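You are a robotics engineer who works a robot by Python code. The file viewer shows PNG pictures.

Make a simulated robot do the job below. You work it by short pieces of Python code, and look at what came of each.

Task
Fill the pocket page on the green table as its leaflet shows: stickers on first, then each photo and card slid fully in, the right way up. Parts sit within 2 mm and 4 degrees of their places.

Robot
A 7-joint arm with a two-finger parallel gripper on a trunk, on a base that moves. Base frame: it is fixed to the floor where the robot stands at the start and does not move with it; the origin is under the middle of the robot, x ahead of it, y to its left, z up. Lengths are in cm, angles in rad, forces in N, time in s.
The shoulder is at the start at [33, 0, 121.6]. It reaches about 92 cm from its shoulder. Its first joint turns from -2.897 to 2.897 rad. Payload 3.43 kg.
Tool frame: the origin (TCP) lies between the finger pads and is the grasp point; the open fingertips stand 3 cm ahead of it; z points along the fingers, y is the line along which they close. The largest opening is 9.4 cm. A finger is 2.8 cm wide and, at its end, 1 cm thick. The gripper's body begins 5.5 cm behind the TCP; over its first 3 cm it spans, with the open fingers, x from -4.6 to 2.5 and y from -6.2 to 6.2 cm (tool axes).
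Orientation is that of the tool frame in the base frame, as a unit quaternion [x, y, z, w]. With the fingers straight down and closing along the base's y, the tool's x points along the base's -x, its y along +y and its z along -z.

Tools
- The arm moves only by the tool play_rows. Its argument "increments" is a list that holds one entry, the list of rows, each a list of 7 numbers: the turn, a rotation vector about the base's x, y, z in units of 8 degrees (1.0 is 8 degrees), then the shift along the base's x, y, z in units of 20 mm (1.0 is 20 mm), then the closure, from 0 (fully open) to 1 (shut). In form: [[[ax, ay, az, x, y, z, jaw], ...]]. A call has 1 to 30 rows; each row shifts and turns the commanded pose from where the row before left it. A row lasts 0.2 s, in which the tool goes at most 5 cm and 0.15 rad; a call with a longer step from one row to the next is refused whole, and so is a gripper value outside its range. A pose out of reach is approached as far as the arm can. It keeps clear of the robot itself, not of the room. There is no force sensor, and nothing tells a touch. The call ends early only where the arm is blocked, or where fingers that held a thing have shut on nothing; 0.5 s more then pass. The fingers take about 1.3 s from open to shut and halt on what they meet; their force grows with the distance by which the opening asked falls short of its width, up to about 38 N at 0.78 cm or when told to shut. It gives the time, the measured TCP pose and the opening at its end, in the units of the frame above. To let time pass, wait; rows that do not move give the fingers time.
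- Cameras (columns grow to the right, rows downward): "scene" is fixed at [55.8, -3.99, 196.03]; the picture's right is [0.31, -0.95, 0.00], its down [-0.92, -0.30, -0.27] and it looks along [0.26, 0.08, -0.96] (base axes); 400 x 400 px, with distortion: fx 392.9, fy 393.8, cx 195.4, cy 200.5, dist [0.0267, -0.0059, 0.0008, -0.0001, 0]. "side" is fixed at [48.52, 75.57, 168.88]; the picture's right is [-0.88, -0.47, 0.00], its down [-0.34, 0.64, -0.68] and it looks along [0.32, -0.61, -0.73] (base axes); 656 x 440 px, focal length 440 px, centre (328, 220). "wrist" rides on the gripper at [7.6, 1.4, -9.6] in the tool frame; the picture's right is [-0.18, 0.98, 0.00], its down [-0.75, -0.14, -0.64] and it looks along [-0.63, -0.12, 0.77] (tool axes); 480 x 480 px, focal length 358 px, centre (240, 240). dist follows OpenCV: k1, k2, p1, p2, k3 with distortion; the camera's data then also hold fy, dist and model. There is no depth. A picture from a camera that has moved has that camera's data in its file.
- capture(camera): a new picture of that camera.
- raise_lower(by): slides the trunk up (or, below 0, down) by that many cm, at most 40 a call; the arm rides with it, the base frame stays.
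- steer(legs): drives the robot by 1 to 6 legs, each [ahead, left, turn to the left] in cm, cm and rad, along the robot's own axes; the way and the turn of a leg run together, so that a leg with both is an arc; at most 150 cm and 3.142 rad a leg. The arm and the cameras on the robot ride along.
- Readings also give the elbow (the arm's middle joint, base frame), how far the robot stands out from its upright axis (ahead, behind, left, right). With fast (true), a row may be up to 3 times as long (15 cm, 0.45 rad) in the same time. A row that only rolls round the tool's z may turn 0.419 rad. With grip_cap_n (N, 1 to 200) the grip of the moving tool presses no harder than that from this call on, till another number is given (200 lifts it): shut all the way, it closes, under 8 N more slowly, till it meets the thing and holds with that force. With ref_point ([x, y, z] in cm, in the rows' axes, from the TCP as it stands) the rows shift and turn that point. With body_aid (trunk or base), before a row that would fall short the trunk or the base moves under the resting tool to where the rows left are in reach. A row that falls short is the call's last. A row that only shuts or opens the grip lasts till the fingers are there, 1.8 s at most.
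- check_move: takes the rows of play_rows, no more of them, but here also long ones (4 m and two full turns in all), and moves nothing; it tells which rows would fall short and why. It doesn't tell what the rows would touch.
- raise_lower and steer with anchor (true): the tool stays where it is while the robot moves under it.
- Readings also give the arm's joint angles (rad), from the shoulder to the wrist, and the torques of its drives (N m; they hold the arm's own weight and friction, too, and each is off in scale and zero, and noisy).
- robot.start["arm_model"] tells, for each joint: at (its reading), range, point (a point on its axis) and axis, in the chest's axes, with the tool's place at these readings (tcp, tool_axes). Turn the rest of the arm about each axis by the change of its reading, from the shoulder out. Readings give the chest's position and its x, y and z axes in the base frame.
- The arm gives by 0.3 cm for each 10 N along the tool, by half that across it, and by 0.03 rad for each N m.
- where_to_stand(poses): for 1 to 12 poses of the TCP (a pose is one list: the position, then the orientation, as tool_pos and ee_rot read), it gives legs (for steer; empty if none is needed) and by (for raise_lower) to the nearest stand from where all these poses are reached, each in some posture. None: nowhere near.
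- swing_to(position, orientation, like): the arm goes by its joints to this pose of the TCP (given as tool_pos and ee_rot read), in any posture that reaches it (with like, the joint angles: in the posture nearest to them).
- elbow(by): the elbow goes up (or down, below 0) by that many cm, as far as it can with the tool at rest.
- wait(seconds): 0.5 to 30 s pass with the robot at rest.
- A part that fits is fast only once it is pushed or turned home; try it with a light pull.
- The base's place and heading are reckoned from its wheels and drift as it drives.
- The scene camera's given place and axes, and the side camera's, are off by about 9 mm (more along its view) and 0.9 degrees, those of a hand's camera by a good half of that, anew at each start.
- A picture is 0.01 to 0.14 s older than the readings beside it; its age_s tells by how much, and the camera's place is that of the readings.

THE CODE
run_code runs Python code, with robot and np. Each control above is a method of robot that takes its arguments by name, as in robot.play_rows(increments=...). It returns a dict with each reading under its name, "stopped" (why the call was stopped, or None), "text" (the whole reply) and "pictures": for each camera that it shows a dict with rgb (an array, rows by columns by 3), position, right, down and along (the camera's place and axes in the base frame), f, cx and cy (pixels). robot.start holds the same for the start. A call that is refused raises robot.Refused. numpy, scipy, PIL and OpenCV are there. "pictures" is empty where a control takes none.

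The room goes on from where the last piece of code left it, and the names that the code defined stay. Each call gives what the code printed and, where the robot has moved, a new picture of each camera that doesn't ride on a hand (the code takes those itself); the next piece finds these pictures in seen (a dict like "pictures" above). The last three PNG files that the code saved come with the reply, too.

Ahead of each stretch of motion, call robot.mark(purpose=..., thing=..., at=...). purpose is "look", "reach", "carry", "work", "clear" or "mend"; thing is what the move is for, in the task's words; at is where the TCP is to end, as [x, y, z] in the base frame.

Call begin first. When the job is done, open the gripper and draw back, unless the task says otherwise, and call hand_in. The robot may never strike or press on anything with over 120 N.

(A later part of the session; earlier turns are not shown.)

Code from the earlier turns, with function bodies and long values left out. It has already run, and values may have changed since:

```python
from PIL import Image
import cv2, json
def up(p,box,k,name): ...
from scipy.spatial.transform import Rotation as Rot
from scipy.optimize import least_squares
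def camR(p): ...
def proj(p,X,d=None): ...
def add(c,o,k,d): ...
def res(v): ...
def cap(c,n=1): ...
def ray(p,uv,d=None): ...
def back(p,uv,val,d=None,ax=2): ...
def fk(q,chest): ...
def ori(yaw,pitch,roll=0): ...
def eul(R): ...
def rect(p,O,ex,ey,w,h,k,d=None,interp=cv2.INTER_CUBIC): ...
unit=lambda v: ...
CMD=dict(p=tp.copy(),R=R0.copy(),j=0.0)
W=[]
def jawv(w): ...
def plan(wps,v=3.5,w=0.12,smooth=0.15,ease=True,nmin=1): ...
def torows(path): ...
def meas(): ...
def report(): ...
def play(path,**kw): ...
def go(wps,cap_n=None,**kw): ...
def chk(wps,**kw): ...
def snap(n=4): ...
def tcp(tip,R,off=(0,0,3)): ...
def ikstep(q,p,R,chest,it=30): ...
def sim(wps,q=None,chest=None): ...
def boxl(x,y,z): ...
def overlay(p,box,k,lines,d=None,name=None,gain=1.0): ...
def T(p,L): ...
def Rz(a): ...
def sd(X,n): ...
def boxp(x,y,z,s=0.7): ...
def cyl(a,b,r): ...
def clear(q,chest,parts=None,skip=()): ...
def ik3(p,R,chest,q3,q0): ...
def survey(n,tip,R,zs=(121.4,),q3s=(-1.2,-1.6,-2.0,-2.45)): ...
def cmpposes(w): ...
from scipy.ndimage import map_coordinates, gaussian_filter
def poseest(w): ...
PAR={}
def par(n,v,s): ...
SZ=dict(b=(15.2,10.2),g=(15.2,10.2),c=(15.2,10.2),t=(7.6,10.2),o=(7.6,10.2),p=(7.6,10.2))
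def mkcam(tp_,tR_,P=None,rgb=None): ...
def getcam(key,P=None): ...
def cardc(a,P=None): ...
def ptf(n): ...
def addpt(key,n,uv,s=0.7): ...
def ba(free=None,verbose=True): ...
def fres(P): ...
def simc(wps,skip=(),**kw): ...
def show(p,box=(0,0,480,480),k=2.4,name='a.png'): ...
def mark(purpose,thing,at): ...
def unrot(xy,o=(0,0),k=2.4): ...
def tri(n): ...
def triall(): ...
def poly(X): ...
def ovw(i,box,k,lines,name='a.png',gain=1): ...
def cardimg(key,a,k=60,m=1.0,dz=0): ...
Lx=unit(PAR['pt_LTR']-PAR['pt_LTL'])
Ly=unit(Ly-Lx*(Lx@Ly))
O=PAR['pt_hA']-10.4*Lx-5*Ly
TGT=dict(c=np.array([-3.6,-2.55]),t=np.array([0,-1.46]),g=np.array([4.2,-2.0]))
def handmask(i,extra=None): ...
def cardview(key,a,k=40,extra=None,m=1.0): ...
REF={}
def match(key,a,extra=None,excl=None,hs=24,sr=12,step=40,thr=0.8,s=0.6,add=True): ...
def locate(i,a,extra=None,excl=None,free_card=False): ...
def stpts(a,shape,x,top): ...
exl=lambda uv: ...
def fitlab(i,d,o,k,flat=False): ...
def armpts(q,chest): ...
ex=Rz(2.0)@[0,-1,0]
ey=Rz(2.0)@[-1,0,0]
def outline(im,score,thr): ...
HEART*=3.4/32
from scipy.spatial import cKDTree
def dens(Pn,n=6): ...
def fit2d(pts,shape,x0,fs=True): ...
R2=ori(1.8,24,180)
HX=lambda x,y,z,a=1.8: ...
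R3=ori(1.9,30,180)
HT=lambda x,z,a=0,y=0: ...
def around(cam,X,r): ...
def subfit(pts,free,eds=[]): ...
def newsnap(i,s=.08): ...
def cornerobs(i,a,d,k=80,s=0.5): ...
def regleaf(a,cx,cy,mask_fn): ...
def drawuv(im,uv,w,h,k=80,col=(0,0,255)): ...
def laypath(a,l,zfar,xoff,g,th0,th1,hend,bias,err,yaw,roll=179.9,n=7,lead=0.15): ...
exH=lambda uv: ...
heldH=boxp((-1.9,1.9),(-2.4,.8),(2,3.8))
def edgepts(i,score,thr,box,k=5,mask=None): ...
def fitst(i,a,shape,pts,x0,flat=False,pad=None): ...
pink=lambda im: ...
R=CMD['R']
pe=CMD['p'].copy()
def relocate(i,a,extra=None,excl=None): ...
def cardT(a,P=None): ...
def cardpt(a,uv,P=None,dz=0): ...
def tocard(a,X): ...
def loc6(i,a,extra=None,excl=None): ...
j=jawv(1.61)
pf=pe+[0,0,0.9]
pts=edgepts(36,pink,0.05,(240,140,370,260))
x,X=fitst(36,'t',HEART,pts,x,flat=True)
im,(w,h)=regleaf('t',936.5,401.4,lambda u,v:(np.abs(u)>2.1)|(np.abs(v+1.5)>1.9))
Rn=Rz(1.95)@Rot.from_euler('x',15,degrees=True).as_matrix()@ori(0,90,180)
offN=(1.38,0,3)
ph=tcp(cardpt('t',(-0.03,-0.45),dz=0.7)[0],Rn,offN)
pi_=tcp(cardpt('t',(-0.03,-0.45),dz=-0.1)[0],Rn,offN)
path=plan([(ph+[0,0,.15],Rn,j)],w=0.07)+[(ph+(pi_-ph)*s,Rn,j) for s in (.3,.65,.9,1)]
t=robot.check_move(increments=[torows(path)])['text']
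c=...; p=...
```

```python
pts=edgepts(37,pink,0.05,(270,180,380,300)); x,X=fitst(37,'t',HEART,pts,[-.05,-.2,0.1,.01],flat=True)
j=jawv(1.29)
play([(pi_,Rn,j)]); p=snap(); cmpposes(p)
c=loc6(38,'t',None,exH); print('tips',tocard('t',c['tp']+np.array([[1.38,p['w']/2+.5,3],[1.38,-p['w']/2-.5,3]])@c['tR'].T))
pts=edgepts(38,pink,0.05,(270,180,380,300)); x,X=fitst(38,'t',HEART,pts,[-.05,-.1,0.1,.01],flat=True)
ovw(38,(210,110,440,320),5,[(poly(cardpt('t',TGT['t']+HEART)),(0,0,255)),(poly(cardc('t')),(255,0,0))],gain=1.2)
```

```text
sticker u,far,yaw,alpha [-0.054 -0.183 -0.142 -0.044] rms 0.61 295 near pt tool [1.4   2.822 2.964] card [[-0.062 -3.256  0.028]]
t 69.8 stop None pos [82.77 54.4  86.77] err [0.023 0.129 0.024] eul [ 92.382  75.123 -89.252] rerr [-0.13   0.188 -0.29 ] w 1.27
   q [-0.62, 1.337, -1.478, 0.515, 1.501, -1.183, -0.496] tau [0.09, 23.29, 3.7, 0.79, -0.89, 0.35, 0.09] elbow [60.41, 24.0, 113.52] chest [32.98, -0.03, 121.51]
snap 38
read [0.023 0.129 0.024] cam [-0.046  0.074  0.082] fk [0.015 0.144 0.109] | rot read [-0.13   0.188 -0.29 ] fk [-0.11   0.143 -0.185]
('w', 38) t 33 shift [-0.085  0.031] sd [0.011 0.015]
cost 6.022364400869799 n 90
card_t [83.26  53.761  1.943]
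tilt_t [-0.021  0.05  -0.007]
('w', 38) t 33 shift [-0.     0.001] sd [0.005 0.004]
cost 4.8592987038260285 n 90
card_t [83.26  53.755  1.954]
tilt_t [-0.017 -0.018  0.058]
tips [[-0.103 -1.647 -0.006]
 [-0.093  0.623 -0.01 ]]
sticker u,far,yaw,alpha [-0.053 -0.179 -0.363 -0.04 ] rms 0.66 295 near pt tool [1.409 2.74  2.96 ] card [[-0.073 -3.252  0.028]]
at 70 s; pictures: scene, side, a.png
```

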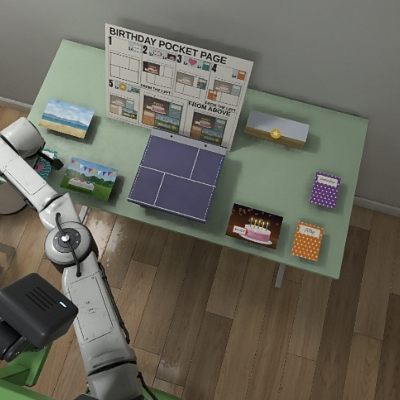

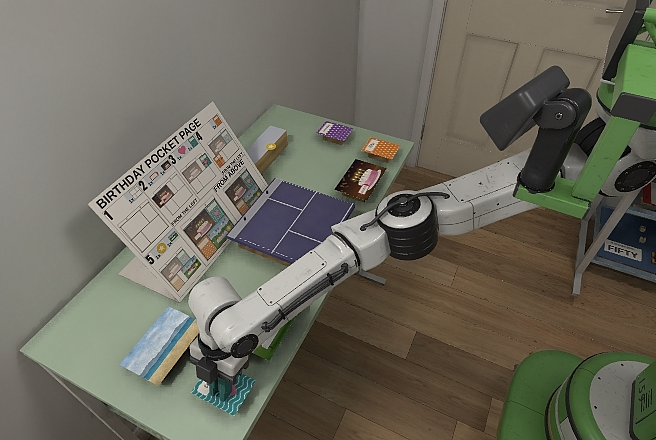

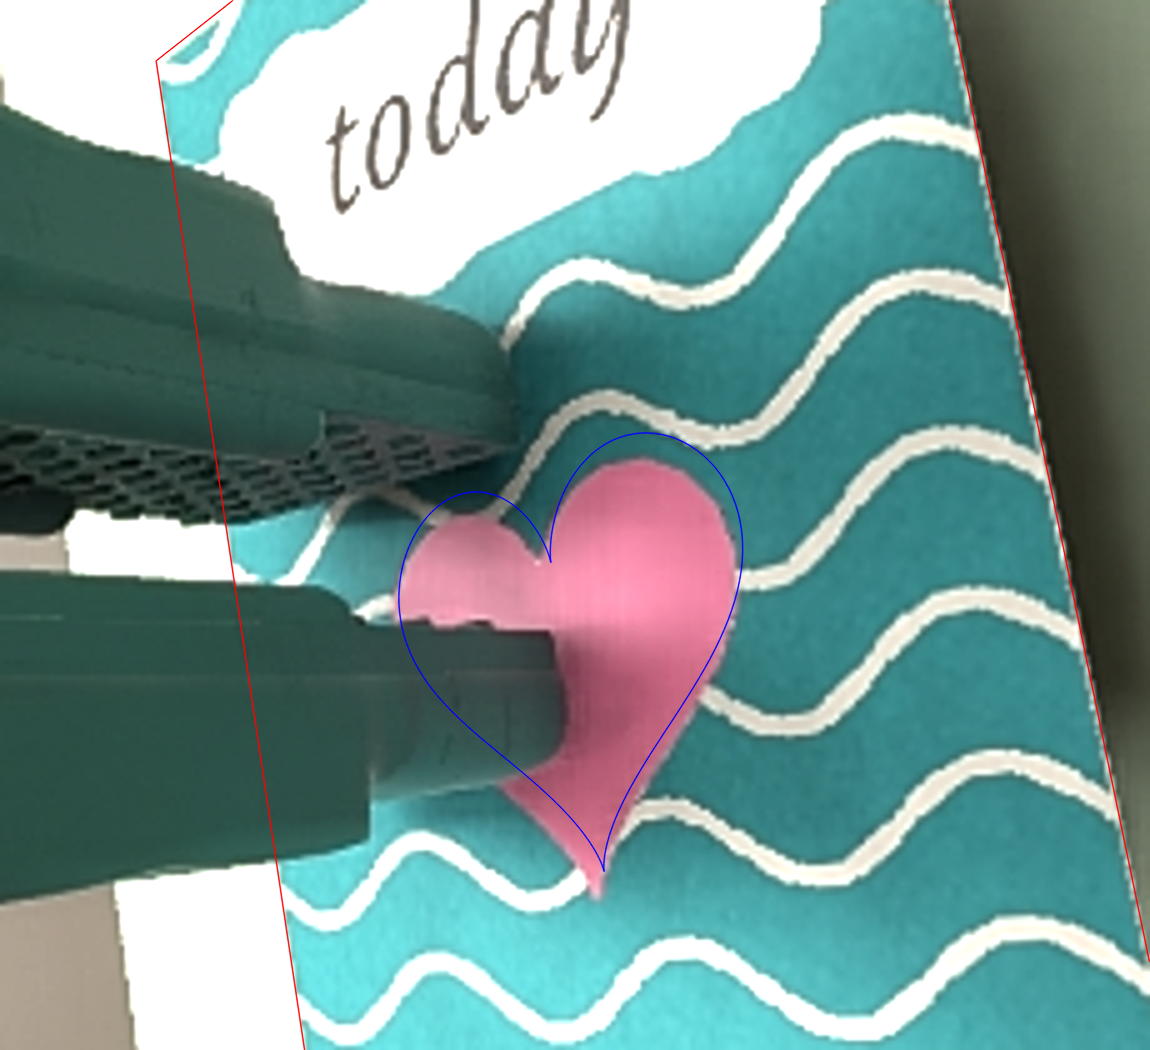

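```python
from scipy.optimize import minimize
def regview(i,a,quad,mask_fn,ref=None):
    # homography card(u,v)->image pixel of leaflet print, refined on texture
    ref,rm,(w,h)=ref or REF[a]; W2,H2=SZ[a][0]/2,5.085
    src=np.float32([(-W2,H2),(W2,H2),(W2,-H2),(-W2,-H2)]); quad=np.float32(quad)
    img=W[i]['rgb']; 
    def warp(q,k):
        Hm=cv2.getPerspectiveTransform(src,np.float32(q))
        u,v=np.meshgrid((np.arange(int(2*w*k+1e-6))+.5)/k-w,h-(np.arange(int(2*h*k+1e-6))+.5)/k)
        m=cv2.perspectiveTransform(np.dstack([u,v]).reshape(-1,1,2),Hm).reshape(*u.shape,2)-.5
        return np.dstack([map_coordinates(img[...,c].astype(float),[m[...,1],m[...,0]],order=3 if k>40 else 1) for c in range(3)]),u,v
    g=lambda z:(lambda y:gaussian_filter(y,3)-gaussian_filter(y,7))(z.astype(np.float32).mean(2))
    B,u,v=warp(quad,40); m=(cv2.erode(rm,np.ones((25,25),np.uint8))>0)&(np.abs(u)<w-1.9)&(np.abs(v)<h-1.6)&mask_fn(u,v); A=g(ref)[m]; A=(A-A.mean())/A.std()
    def f(x):
        b=g(warp(quad+x.reshape(4,2),40)[0])[m]; return (b-b.mean())/b.std()-A
    x=np.zeros(8)
    for it in range(12):
        r=f(x); J=np.array([(f(x+.15*e)-r)/.15 for e in np.eye(8)]).T; dx=-np.linalg.solve(J.T@J+np.eye(8),J.T@r); x+=dx
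        if np.abs(dx).max()<.01: break
    print('corr',1-np.mean(f(x)**2)/2,x.round(1)); return np.clip(warp(quad+x.reshape(4,2),80)[0],0,255).astype(np.uint8)
def heartfit(im,thr=.06,excl=None):
    f=im.astype(float); sc=(f[...,0]-f[...,1])/(f[...,0]+f[...,1]+20); sc[:400]=-1
    co=outline(im,sc,thr); uv=np.c_[co[:,0]/80-4.8,6.1-co[:,1]/80]
    if excl: uv=uv[~excl(uv)]
    uv=uv[np.abs(uv[:,0])>.25]; D=dens(HEART); tg=np.roll(D,-1,0)-np.roll(D,1,0); n=np.c_[-tg[:,1],tg[:,0]]; n/=np.linalg.norm(n,axis=1)[:,None]+1e-12; tr=cKDTree(D)
    def r(x):
        q=(uv-x[:2])@Rz(x[2])[:2,:2]; k=tr.query(q)[1]; return ((q-D[k])*n[k]).sum(1)-x[3]
    s=least_squares(r,[0,-1.6,0.1,0.01],loss='soft_l1',f_scale=.02); print('heart u,v,yaw,grow',s.x,np.std(s.fun).round(3)); return s.x
mh=lambda u,v:(np.abs(u)>2.2-np.clip(-1.3-v,0,2)*.8)|(np.abs(v+1.5)>2.0)
c2=getcam(('w',2)); LAp=lambda x,y:proj(c2,O+(x*Lx+y*Ly)/90)[0]
ims=[regview(2,'t',[LAp(785,194),LAp(1092,194),LAp(1092,605),LAp(785,605)],mh),
     regview(28,'t',[unrot(q) for q in [(838,117),(968,46),(1013,212),(881,264)]],mh),
     regview(2,'t',[unrot(q) for q in [(411,530),(500,502),(574,650),(480,662)]],mh)]
for im in ims: heartfit(im); heartfit(im,.12)
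real=cardview(('w',38),'t',80)[0]; ex_=lambda uv:(uv[:,0]<0.1)&(uv[:,1]<-1.0)&(uv[:,1]>-2.45)
heartfit(real,.0,ex_); heartfit(real,.06,ex_); heartfit(real,.12,ex_)
Image.fromarray(np.hstack([drawuv(im[:976,:768].copy(),HEART+TGT['t'],4.8,6.1)[350:930,180:720] for im in ims[:2]+[real]])).save('a.png')
```

```text
corr 0.911577 [ 0.2  0.1  0.   0.1 -0.2  0.3 -0.2  0.2]
corr 0.88977814 [-0.9  0.7 -0.1  0.4 -0.8  0.5 -1.1 -1. ]
corr 0.8551453 [ 1.5  0.3  1.2 -0.7 -0.5 -0.7  0.4 -0.9]
heart u,v,yaw,grow [-0.031 -1.586  0.552  0.042] 0.02
heart u,v,yaw,grow [-0.03  -1.591  0.666 -0.001] 0.023
heart u,v,yaw,grow [-0.022 -1.576  0.739  0.033] 0.022
heart u,v,yaw,grow [-0.02  -1.585  0.624 -0.033] 0.033
heart u,v,yaw,grow [-0.009 -1.58   1.118  0.022] 0.022
heart u,v,yaw,grow [ 0.002 -1.592  0.872 -0.077] 0.04
heart u,v,yaw,grow [  1.355  -2.132 -18.293   0.184] 0.573
heart u,v,yaw,grow [-0.099 -1.715 -0.478  0.017] 0.091
heart u,v,yaw,grow [-0.085 -1.718 -0.056 -0.005] 0.157
at 70 s; pictures: a.png
```

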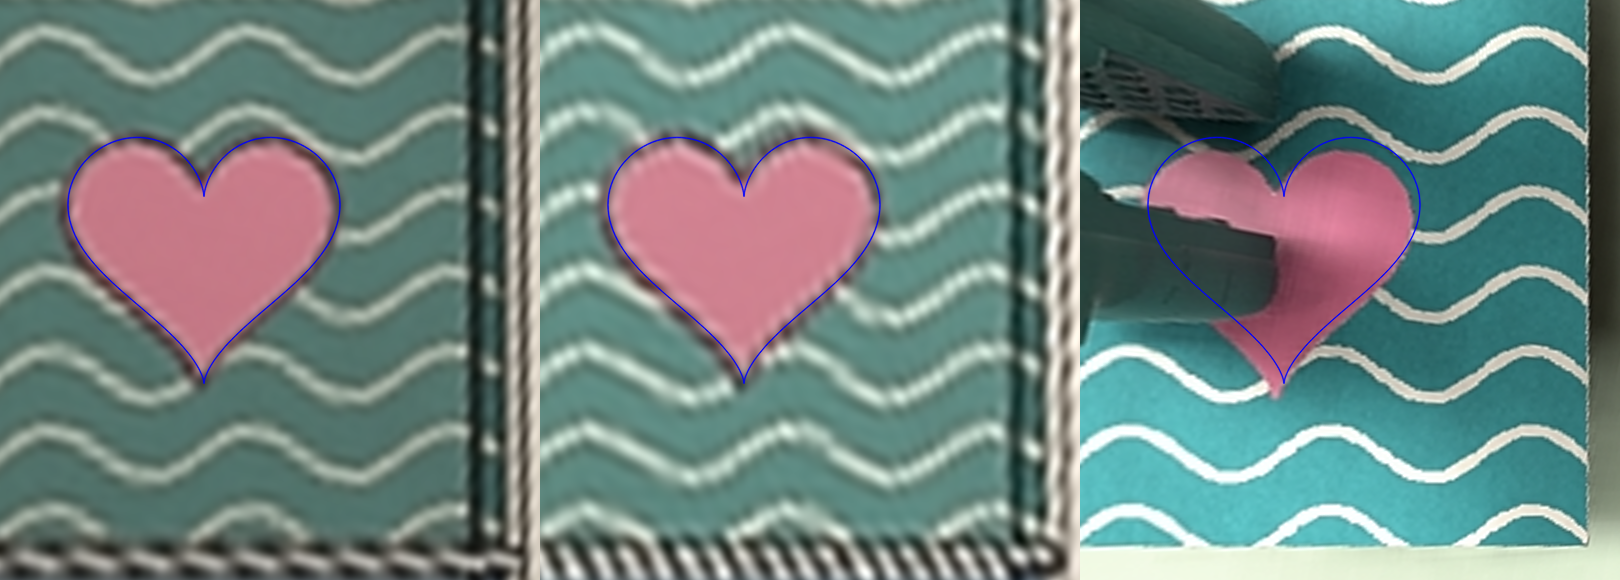

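```python
pk=pi_+[0,0,-.42]; mark('work','heart sticker',pk)
play([(pi_+[0,0,-.2],Rn,j),(pk,Rn,j),(pk,Rn,j),(pk,Rn,j)]); p=snap(2)
Rm=ori(2,58,180); j=jawv(1.6)
wa=[(pk+[-.3,-.5,2.5],Rn,j),(tcp((83,44,91),ori(2,75,180)),ori(2,75,180),j),(tcp((90,1.5,95),Rm),Rm,j)]
simc(wa); t=chk(wa); print(t)
if t=='every row is in reach':
    mark('reach','star sticker',tcp((113.7,-12.4,86.1),R2))
    play([(pk+[0,0,.6],Rn,CMD['j'])]+plan(wa,w=0.1)); p=snap(); cmpposes(p); show(p)
```

```text
t 70.7 stop None pos [82.8  54.42 86.75] err [0.053 0.149 0.424] eul [ 92.382  75.123 -89.252] rerr [-0.13   0.188 -0.29 ] w 1.29
   q [-0.649, 1.34, -1.47, 0.454, 1.513, -1.183, -0.529] tau [-0.27, 19.05, 1.77, -0.44, -0.89, 0.57, 0.01] elbow [59.7, 24.59, 113.51] chest [32.93, 0.04, 121.53]
snap 39
rows 19 qend [ 0.91  1.53 -1.85  2.14  0.83 -1.2  -0.19] margin 0.43 [(8.5, ('body', 'teal')), (9.8, ('body', 'garden')), (10.2, ('box', 'teal')), (10.2, ('cam', 'garden')), (10.9, ('body', 'page'))]
every row is in reach
t 75.3 stop None pos [88.46  1.37 97.32] err [ 0.049 -0.075 -0.224] eul [   2.487   58.148 -179.535] rerr [0.24  0.158 0.092] w 1.59
   q [0.913, 1.541, -1.861, 2.133, 0.827, -1.185, -0.187] tau [-1.3, 16.47, 9.54, 0.34, -1.45, -0.03, 0.16] elbow [58.52, -26.81, 119.62] chest [33.06, 0.02, 121.59]
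snap 40
read [ 0.049 -0.075 -0.224] cam [-0.089 -0.18  -0.327] fk [ 0.064 -0.084 -0.265] | rot read [0.24  0.158 0.092] fk [0.168 0.168 0.086]
at 75 s; pictures: scene, side, a.png
```

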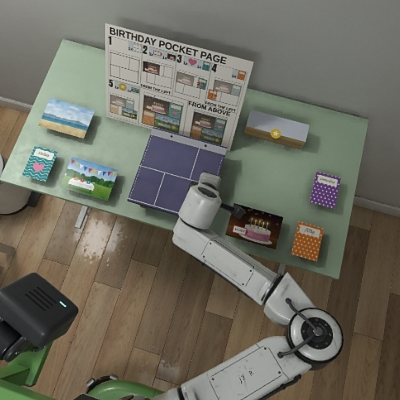

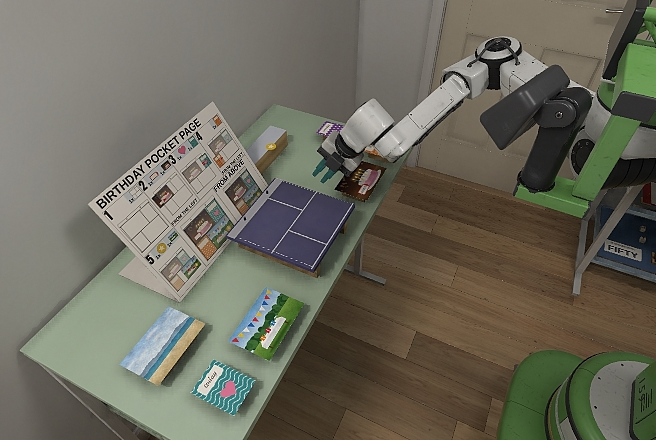

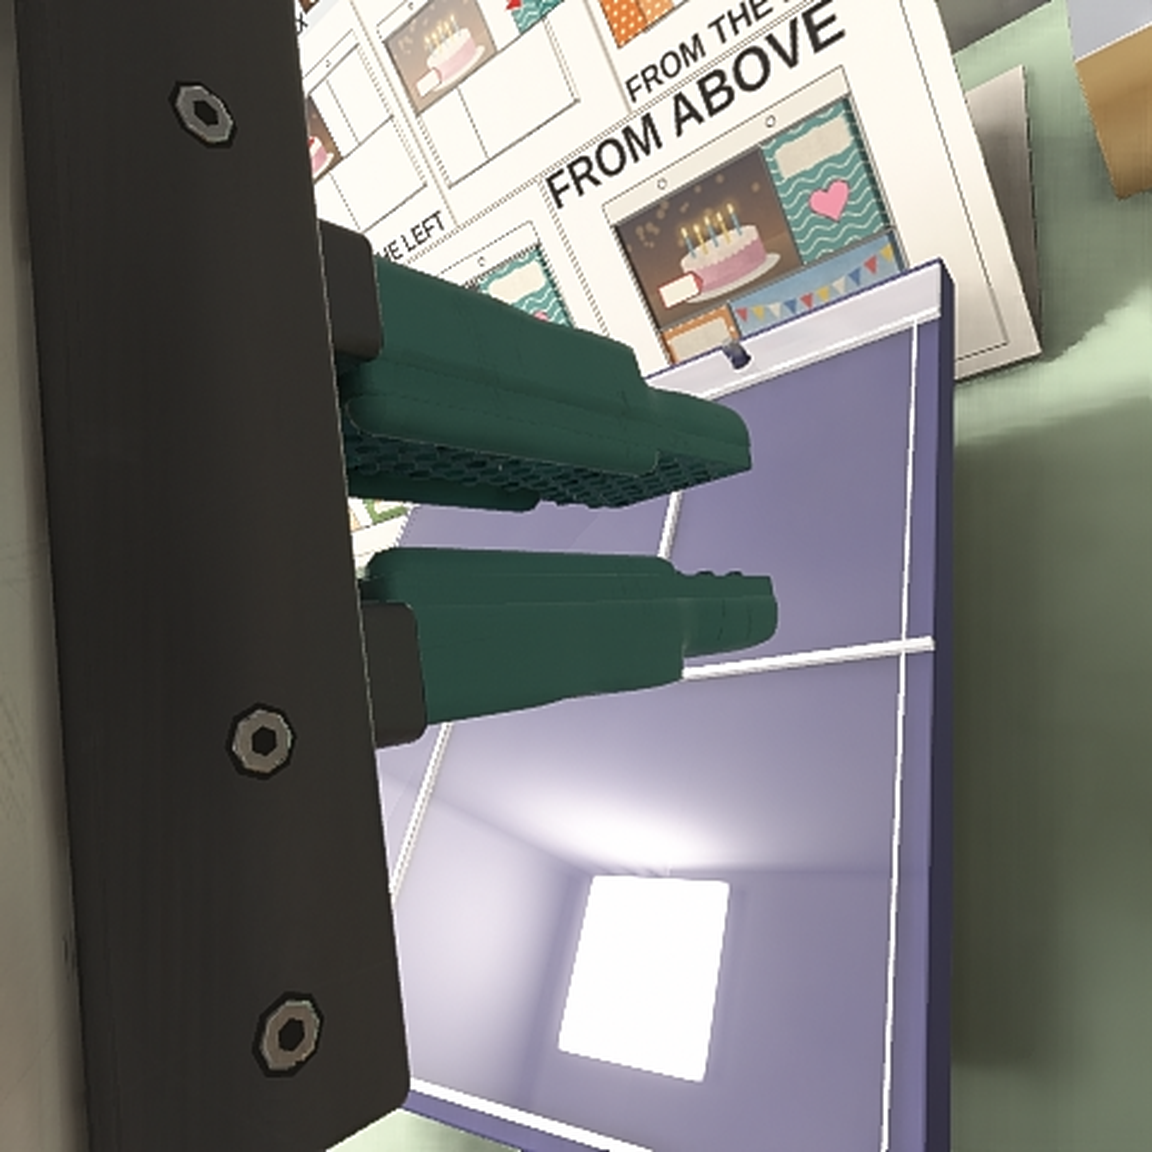

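```python
R1=ori(2,42,180); R2=ori(1.8,24,180)
wa=[(tcp((108.5,-12.4,91.5),R1),R1,j)]
wb=[(tcp((110.8,-12.4,87.3),R2),R2,j),(tcp((112.3,-12.4,86.25),R2),R2,j),(tcp((113.55,-12.4,86.05),R2),R2,j)]
simc(wa+wb); go(wa); p=snap(); cmpposes(p); c=getcam(('w',41))
show(p,(200,130,480,330),4)
Image.fromarray(rect(c,np.array([114.6,-12.4,86.03])-3*ex-3*ey,ex,ey,6,6,120)).save('b.png')
```

```text
rows 13 qend [ 0.71  1.01 -1.56  0.95 -0.05 -0.29 -0.33] margin 0.45 [(1.8, ('capp', 'cake')), (2.4, ('fore', 'cake')), (5.3, ('body', 'table')), (5.3, ('capp', 'table')), (6.0, ('fore', 'table'))]
t 77.4 stop None pos [106.36 -12.52  93.22] err [ 0.088 -0.042 -0.287] eul [   1.983   42.015 -179.791] rerr [ 0.155  0.02  -0.157] w 1.59
   q [0.85, 1.386, -1.868, 1.415, 0.679, -0.644, -0.517] tau [0.28, 21.6, 9.95, 0.43, -1.23, 0.35, 0.12] elbow [59.38, -24.8, 113.77] chest [32.96, -0.02, 121.56]
snap 41
read [ 0.088 -0.042 -0.287] cam [-0.081 -0.012 -0.212] fk [ 0.022 -0.003 -0.113] | rot read [ 0.155  0.02  -0.157] fk [ 0.123 -0.046 -0.092]
at 77 s; pictures: scene, side, a.png, b.png
```

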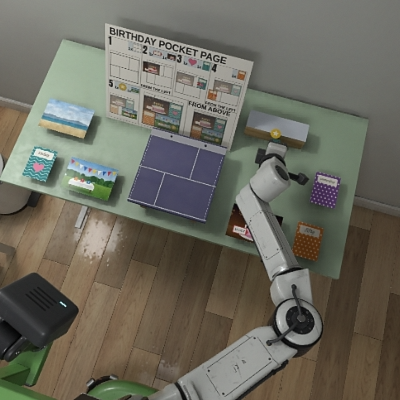

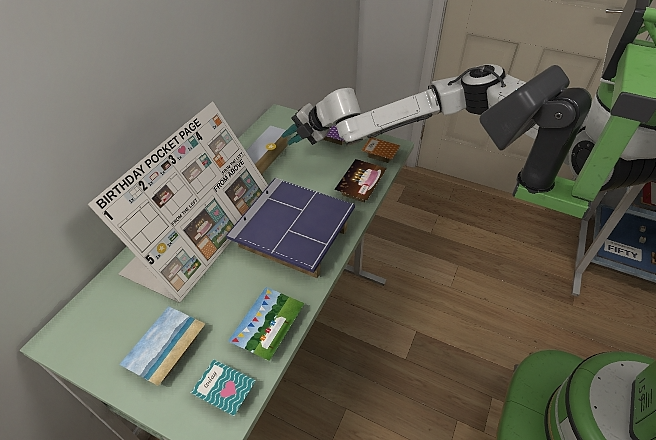

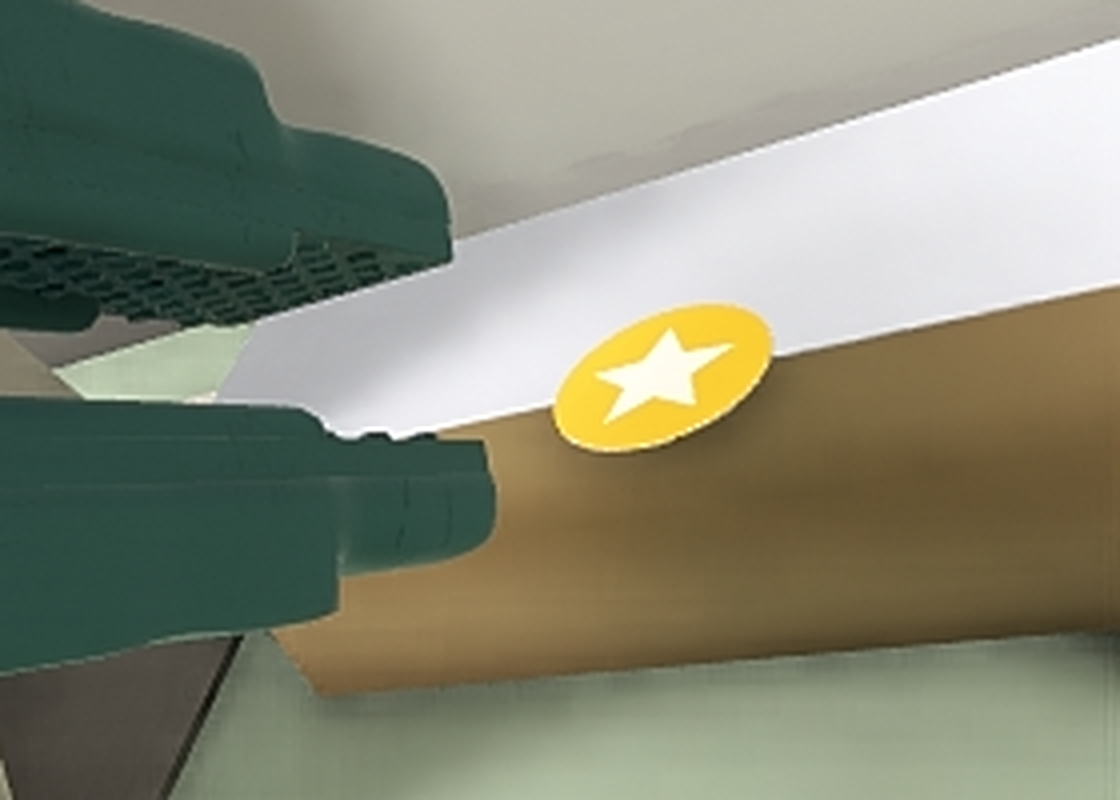

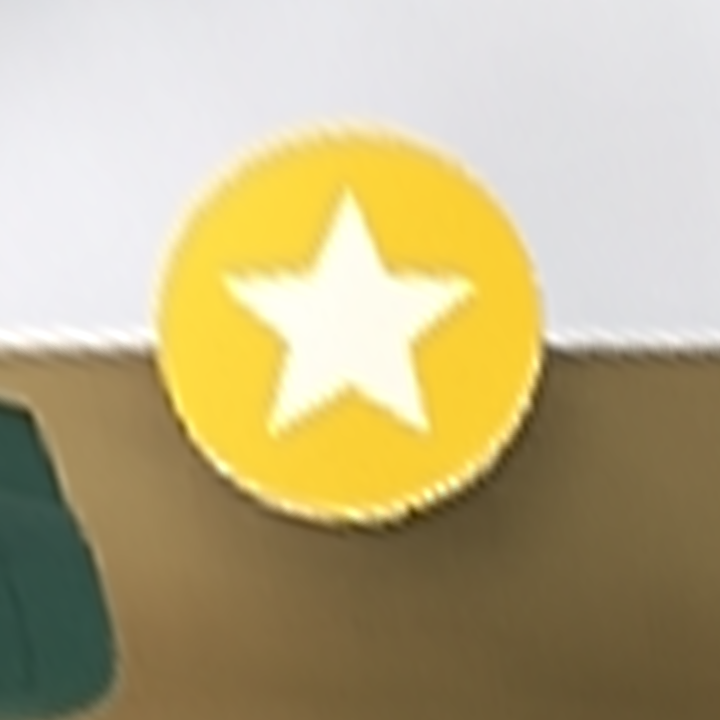

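```python
wb=[(tcp((110.8,-12.35,87.3),R2),R2,j),(tcp((112.6,-12.35,86.3),R2),R2,j)]
go(wb,v=2,w=0.07); p=snap(); cmpposes(p); c=getcam(('w',42))
tt=np.linspace(0,2*np.pi,120,endpoint=False); DISC=1.6*np.c_[np.sin(tt),np.cos(tt)]
aa=np.arange(10)*np.pi/5; STAR=np.c_[np.sin(aa),np.cos(aa)]*np.where(np.arange(10)%2,0.47,1.15)[:,None]
SX=lambda sh,x,y,z,a=1.8:np.c_[sh[:,1],-sh[:,0],0*sh[:,0]]@Rz(a).T+[x,y,z]
ovw(42,(240,160,400,280),7,[(poly(SX(DISC,114.7,-12.35,86.08)),(0,0,255)),(poly(SX(STAR,114.7,-12.35,86.08)),(255,0,0))])
```

```text
t 79.3 stop None pos [109.73 -12.39  87.26] err [-0.131  0.046 -0.26 ] eul [   2.008   24.012 -179.924] rerr [0.069 0.014 0.177] w 1.59
   q [0.747, 0.986, -1.56, 1.019, -0.037, -0.318, -0.374] tau [-0.06, 20.82, 7.4, 3.39, -0.87, 0.37, 0.06] elbow [58.11, -18.45, 101.03] chest [32.96, -0.02, 121.55]
snap 42
read [-0.131  0.046 -0.26 ] cam [ 0.01  -0.093 -0.349] fk [ 0.026  0.009 -0.215] | rot read [0.069 0.014 0.177] fk [-0.025 -0.037  0.303]
at 79 s; pictures: scene, side, a.png
```

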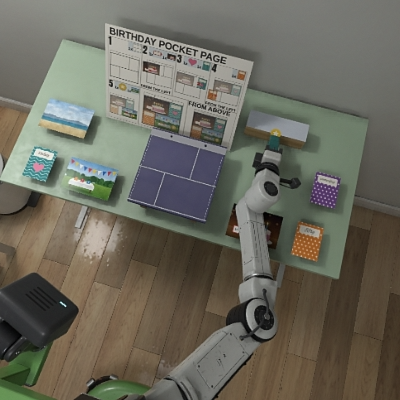

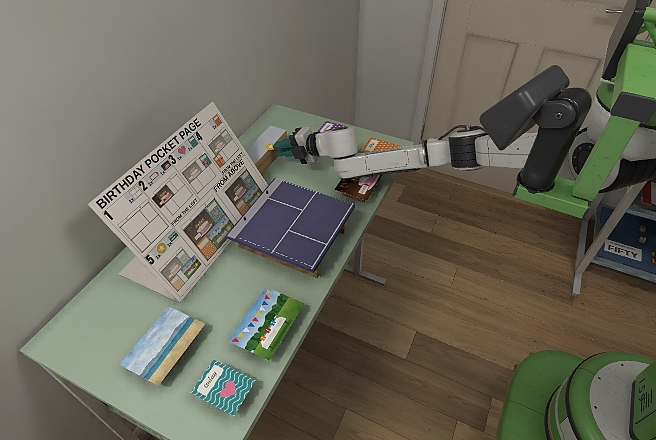

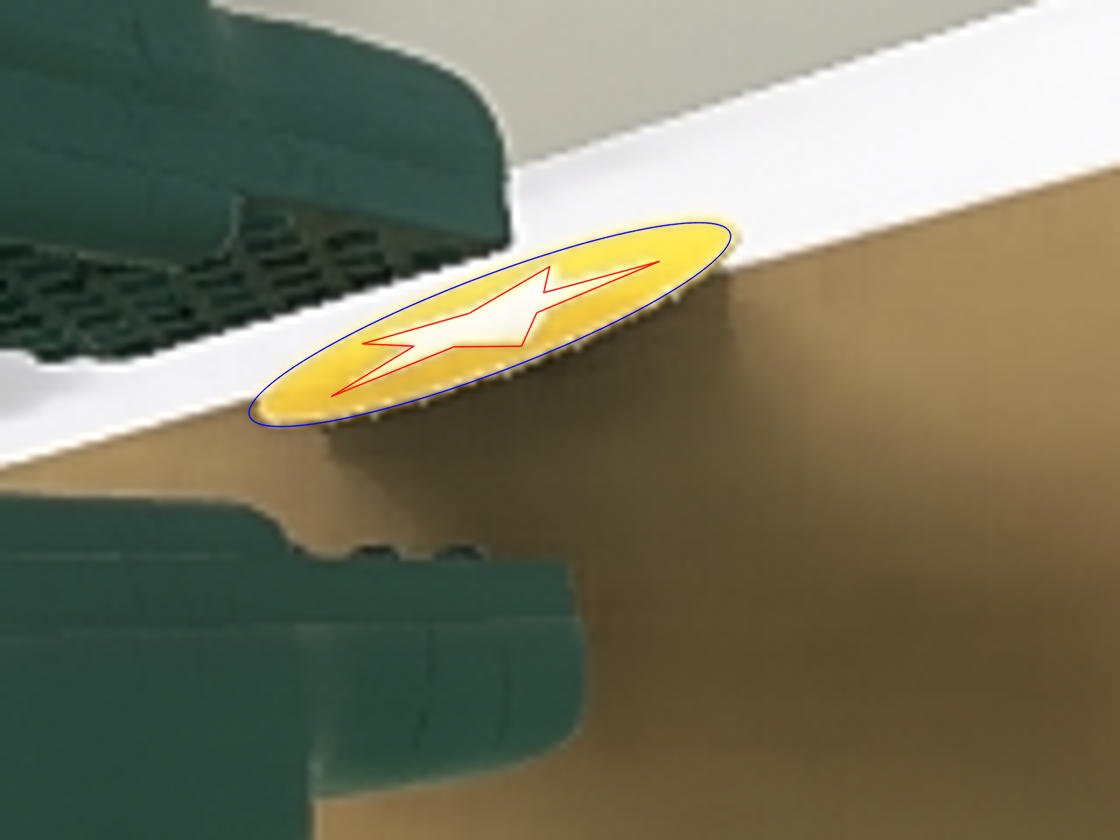

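```python
g=tcp((113.7,-12.38,86.2),R2); g2=tcp((113.93,-12.38,87.1),R2)
play(plan([(g,R2,jawv(1.6))],v=0.6)+[(g,R2,jawv(0.45))]); p=snap(2)
mark('work','star sticker',g2)
play([(g+(g2-g)*.35,R2,jawv(0.45)),(g+(g2-g)*.7,R2,1.0),(g2,R2,1.0),(g2,R2,1.0)]); p=snap(); cmpposes(p)
show(W[43],(240,160,400,280),7,'a.png'); show(W[44],(240,160,400,280),7,'b.png')
```

```text
t 81.6 stop None pos [110.94 -12.35  87.08] err [-0.021  0.116 -0.34 ] eul [   1.911   24.011 -179.828] rerr [0.157 0.016 0.041] w 0.53
   q [0.696, 0.995, -1.536, 0.941, -0.03, -0.283, -0.372] tau [-0.46, 22.37, 6.6, 3.23, -0.75, 0.31, 0.05] elbow [59.52, -16.83, 101.41] chest [32.96, -0.01, 121.56]
snap 43
t 82.5 stop None pos [111.18 -12.34  88.01] err [-0.011  0.126 -0.31 ] eul [   2.033   23.898 -179.804] rerr [ 0.182 -0.096  0.154] w 0.01
   q [0.702, 1.014, -1.55, 0.96, -0.007, -0.297, -0.374] tau [-0.58, 21.03, 6.53, 2.61, -0.41, 0.3, 0.05] elbow [59.8, -17.54, 102.04] chest [32.95, -0.01, 121.56]
snap 44
read [-0.011  0.126 -0.31 ] cam [-0.161  0.008 -0.206] fk [ 0.066  0.103 -0.161] | rot read [ 0.182 -0.096  0.154] fk [-0.034 -0.188  0.262]
at 83 s; pictures: scene, side, a.png, b.png
```

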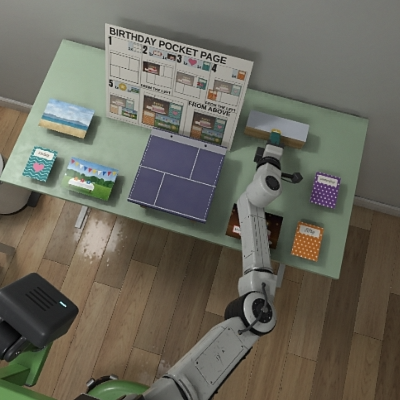

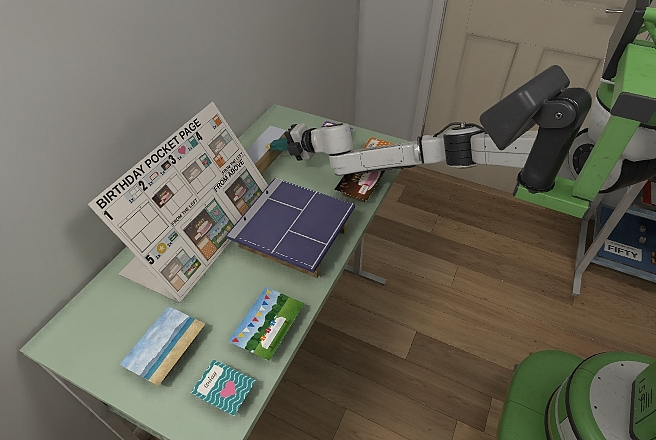

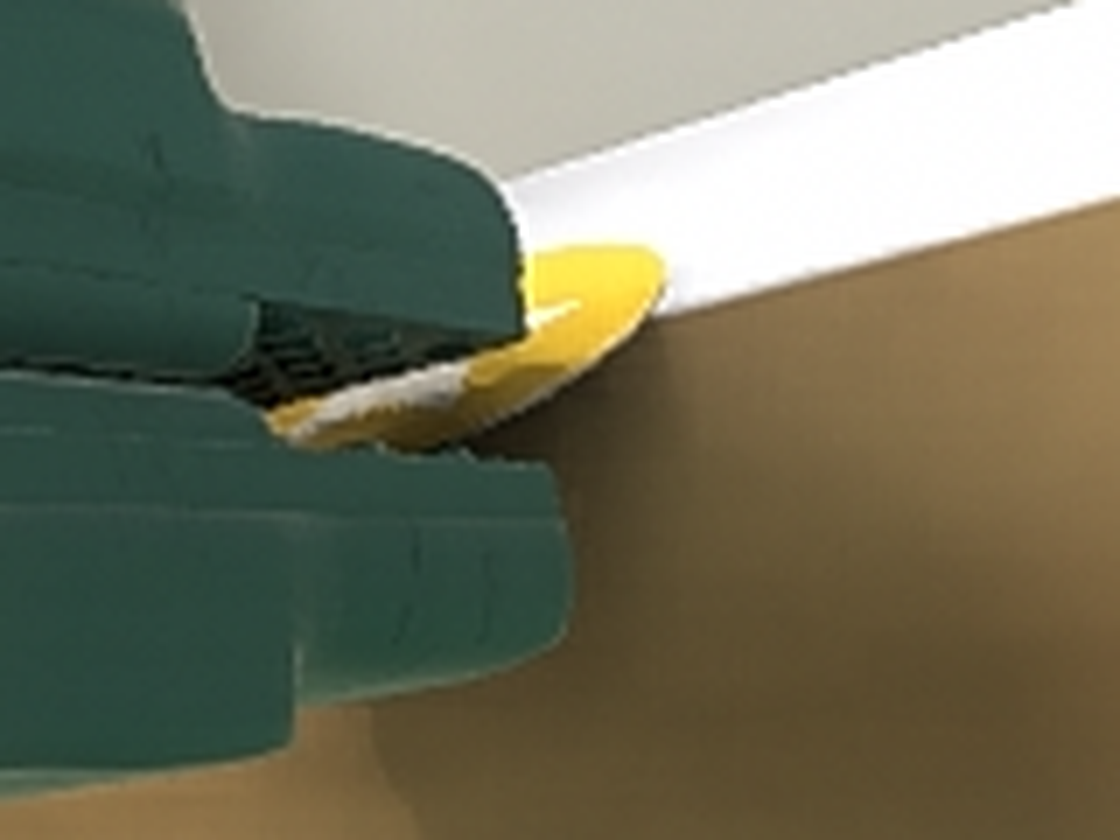

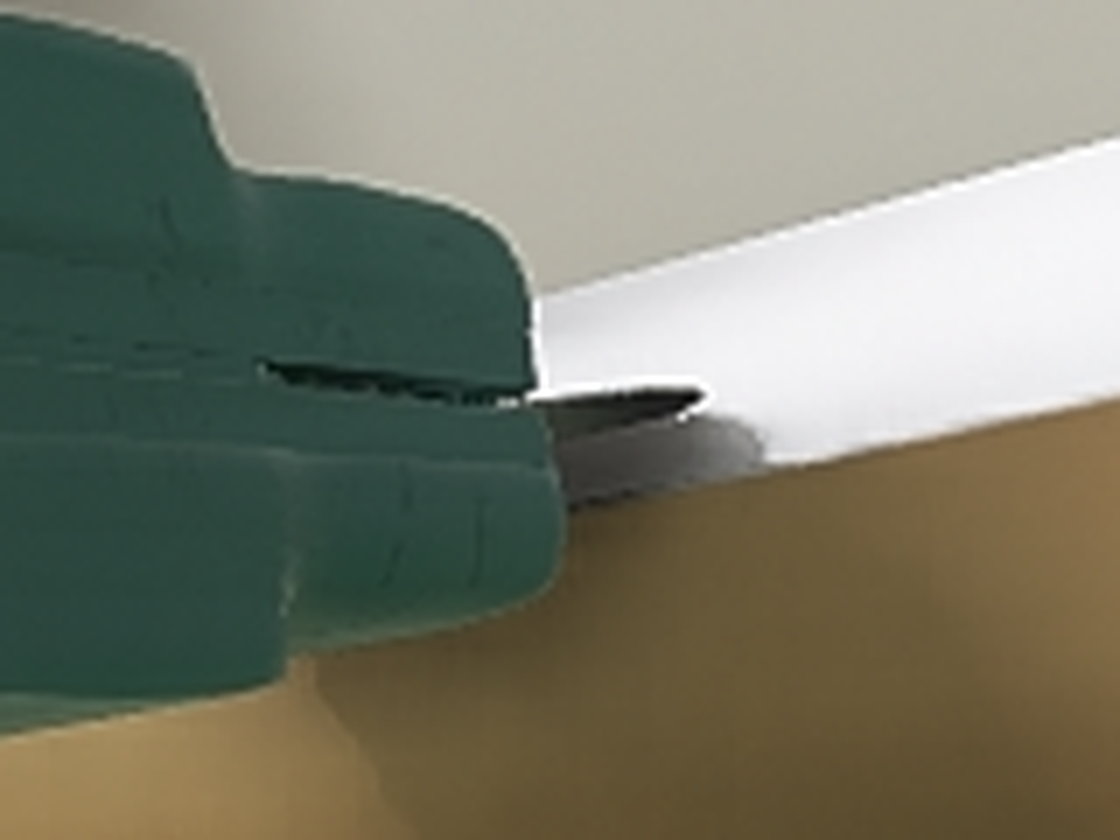

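```python
offS=np.array([0.08,0,5.62]); Rp=ori(1.9,60,180); E=cardpt('g',TGT['g']+[0,1.6])[0]
mark('carry','star sticker',tcp(E,Rp,offS))
Rm=ori(2,56,180)
wa=[(tcp((114,-12.38,89.2),R2),R2,1),(tcp((110,-9,93),R3),R3,1),(tcp((100,5,95),ori(2,46,180)),ori(2,46,180),1),(tcp((87.5,24,94.5),Rm),Rm,1)]
wb=[(tcp(E+[0.3,-1,5.5],Rp,offS),Rp,1),(tcp(E+[0,0,3],Rp,offS),Rp,1)]
simc(wa+wb); t=chk(wa+wb); print(t)
if t=='every row is in reach':
    go(wa,v=3); p=snap(); cmpposes(p); show(p,name='c.png')
    go(wb,v=2.5); p=snap(); cmpposes(p)
    ovw(46,(0,0,480,480),2.4,[(poly(cardc('g')),(255,0,0))])
    Image.fromarray(cardview(('w',46),'g',80)[0]).save('b.png')
```

```text
rows 20 qend [ 0.14  1.23 -1.72  1.88  0.68 -1.63  0.17] margin 0.36 [(4.0, ('capp', 'cake')), (4.7, ('fore', 'cake')), (6.6, ('capp', 'page')), (7.2, ('body', 'page')), (7.5, ('body', 'table'))]
every row is in reach
t 86.7 stop None pos [85.68 23.84 96.6 ] err [-0.143 -0.101 -0.387] eul [   2.507   56.199 -179.441] rerr [0.304 0.211 0.043] w 0.01
   q [0.384, 1.323, -1.719, 2.002, 0.691, -1.564, 0.047] tau [0.12, 16.93, 9.43, 1.62, -1.57, 0.03, -0.01] elbow [67.88, -9.71, 111.92] chest [32.99, 0.07, 121.6]
snap 45
read [-0.143 -0.101 -0.387] cam [-0.116 -0.046 -0.354] fk [-0.071  0.054 -0.344] | rot read [0.304 0.211 0.043] fk [ 0.251  0.013 -0.027]
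t 88.7 stop None pos [80.32 33.5  91.17] err [-0.047  0.047 -0.288] eul [   1.938   60.078 -179.74 ] rerr [ 0.127  0.082 -0.188] w 0.01
   q [0.134, 1.237, -1.742, 1.874, 0.688, -1.609, 0.183] tau [-0.22, 17.53, 9.12, 2.02, -1.56, -0.09, 0.13] elbow [67.81, -1.18, 108.81] chest [32.99, 0.08, 121.56]
snap 46
read [-0.047  0.047 -0.288] cam [-0.006 -0.17  -0.293] fk [ 0.019  0.031 -0.386] | rot read [ 0.127  0.082 -0.188] fk [ 0.093  0.129 -0.149]
at 89 s; pictures: scene, side, c.png, a.png, b.png
```

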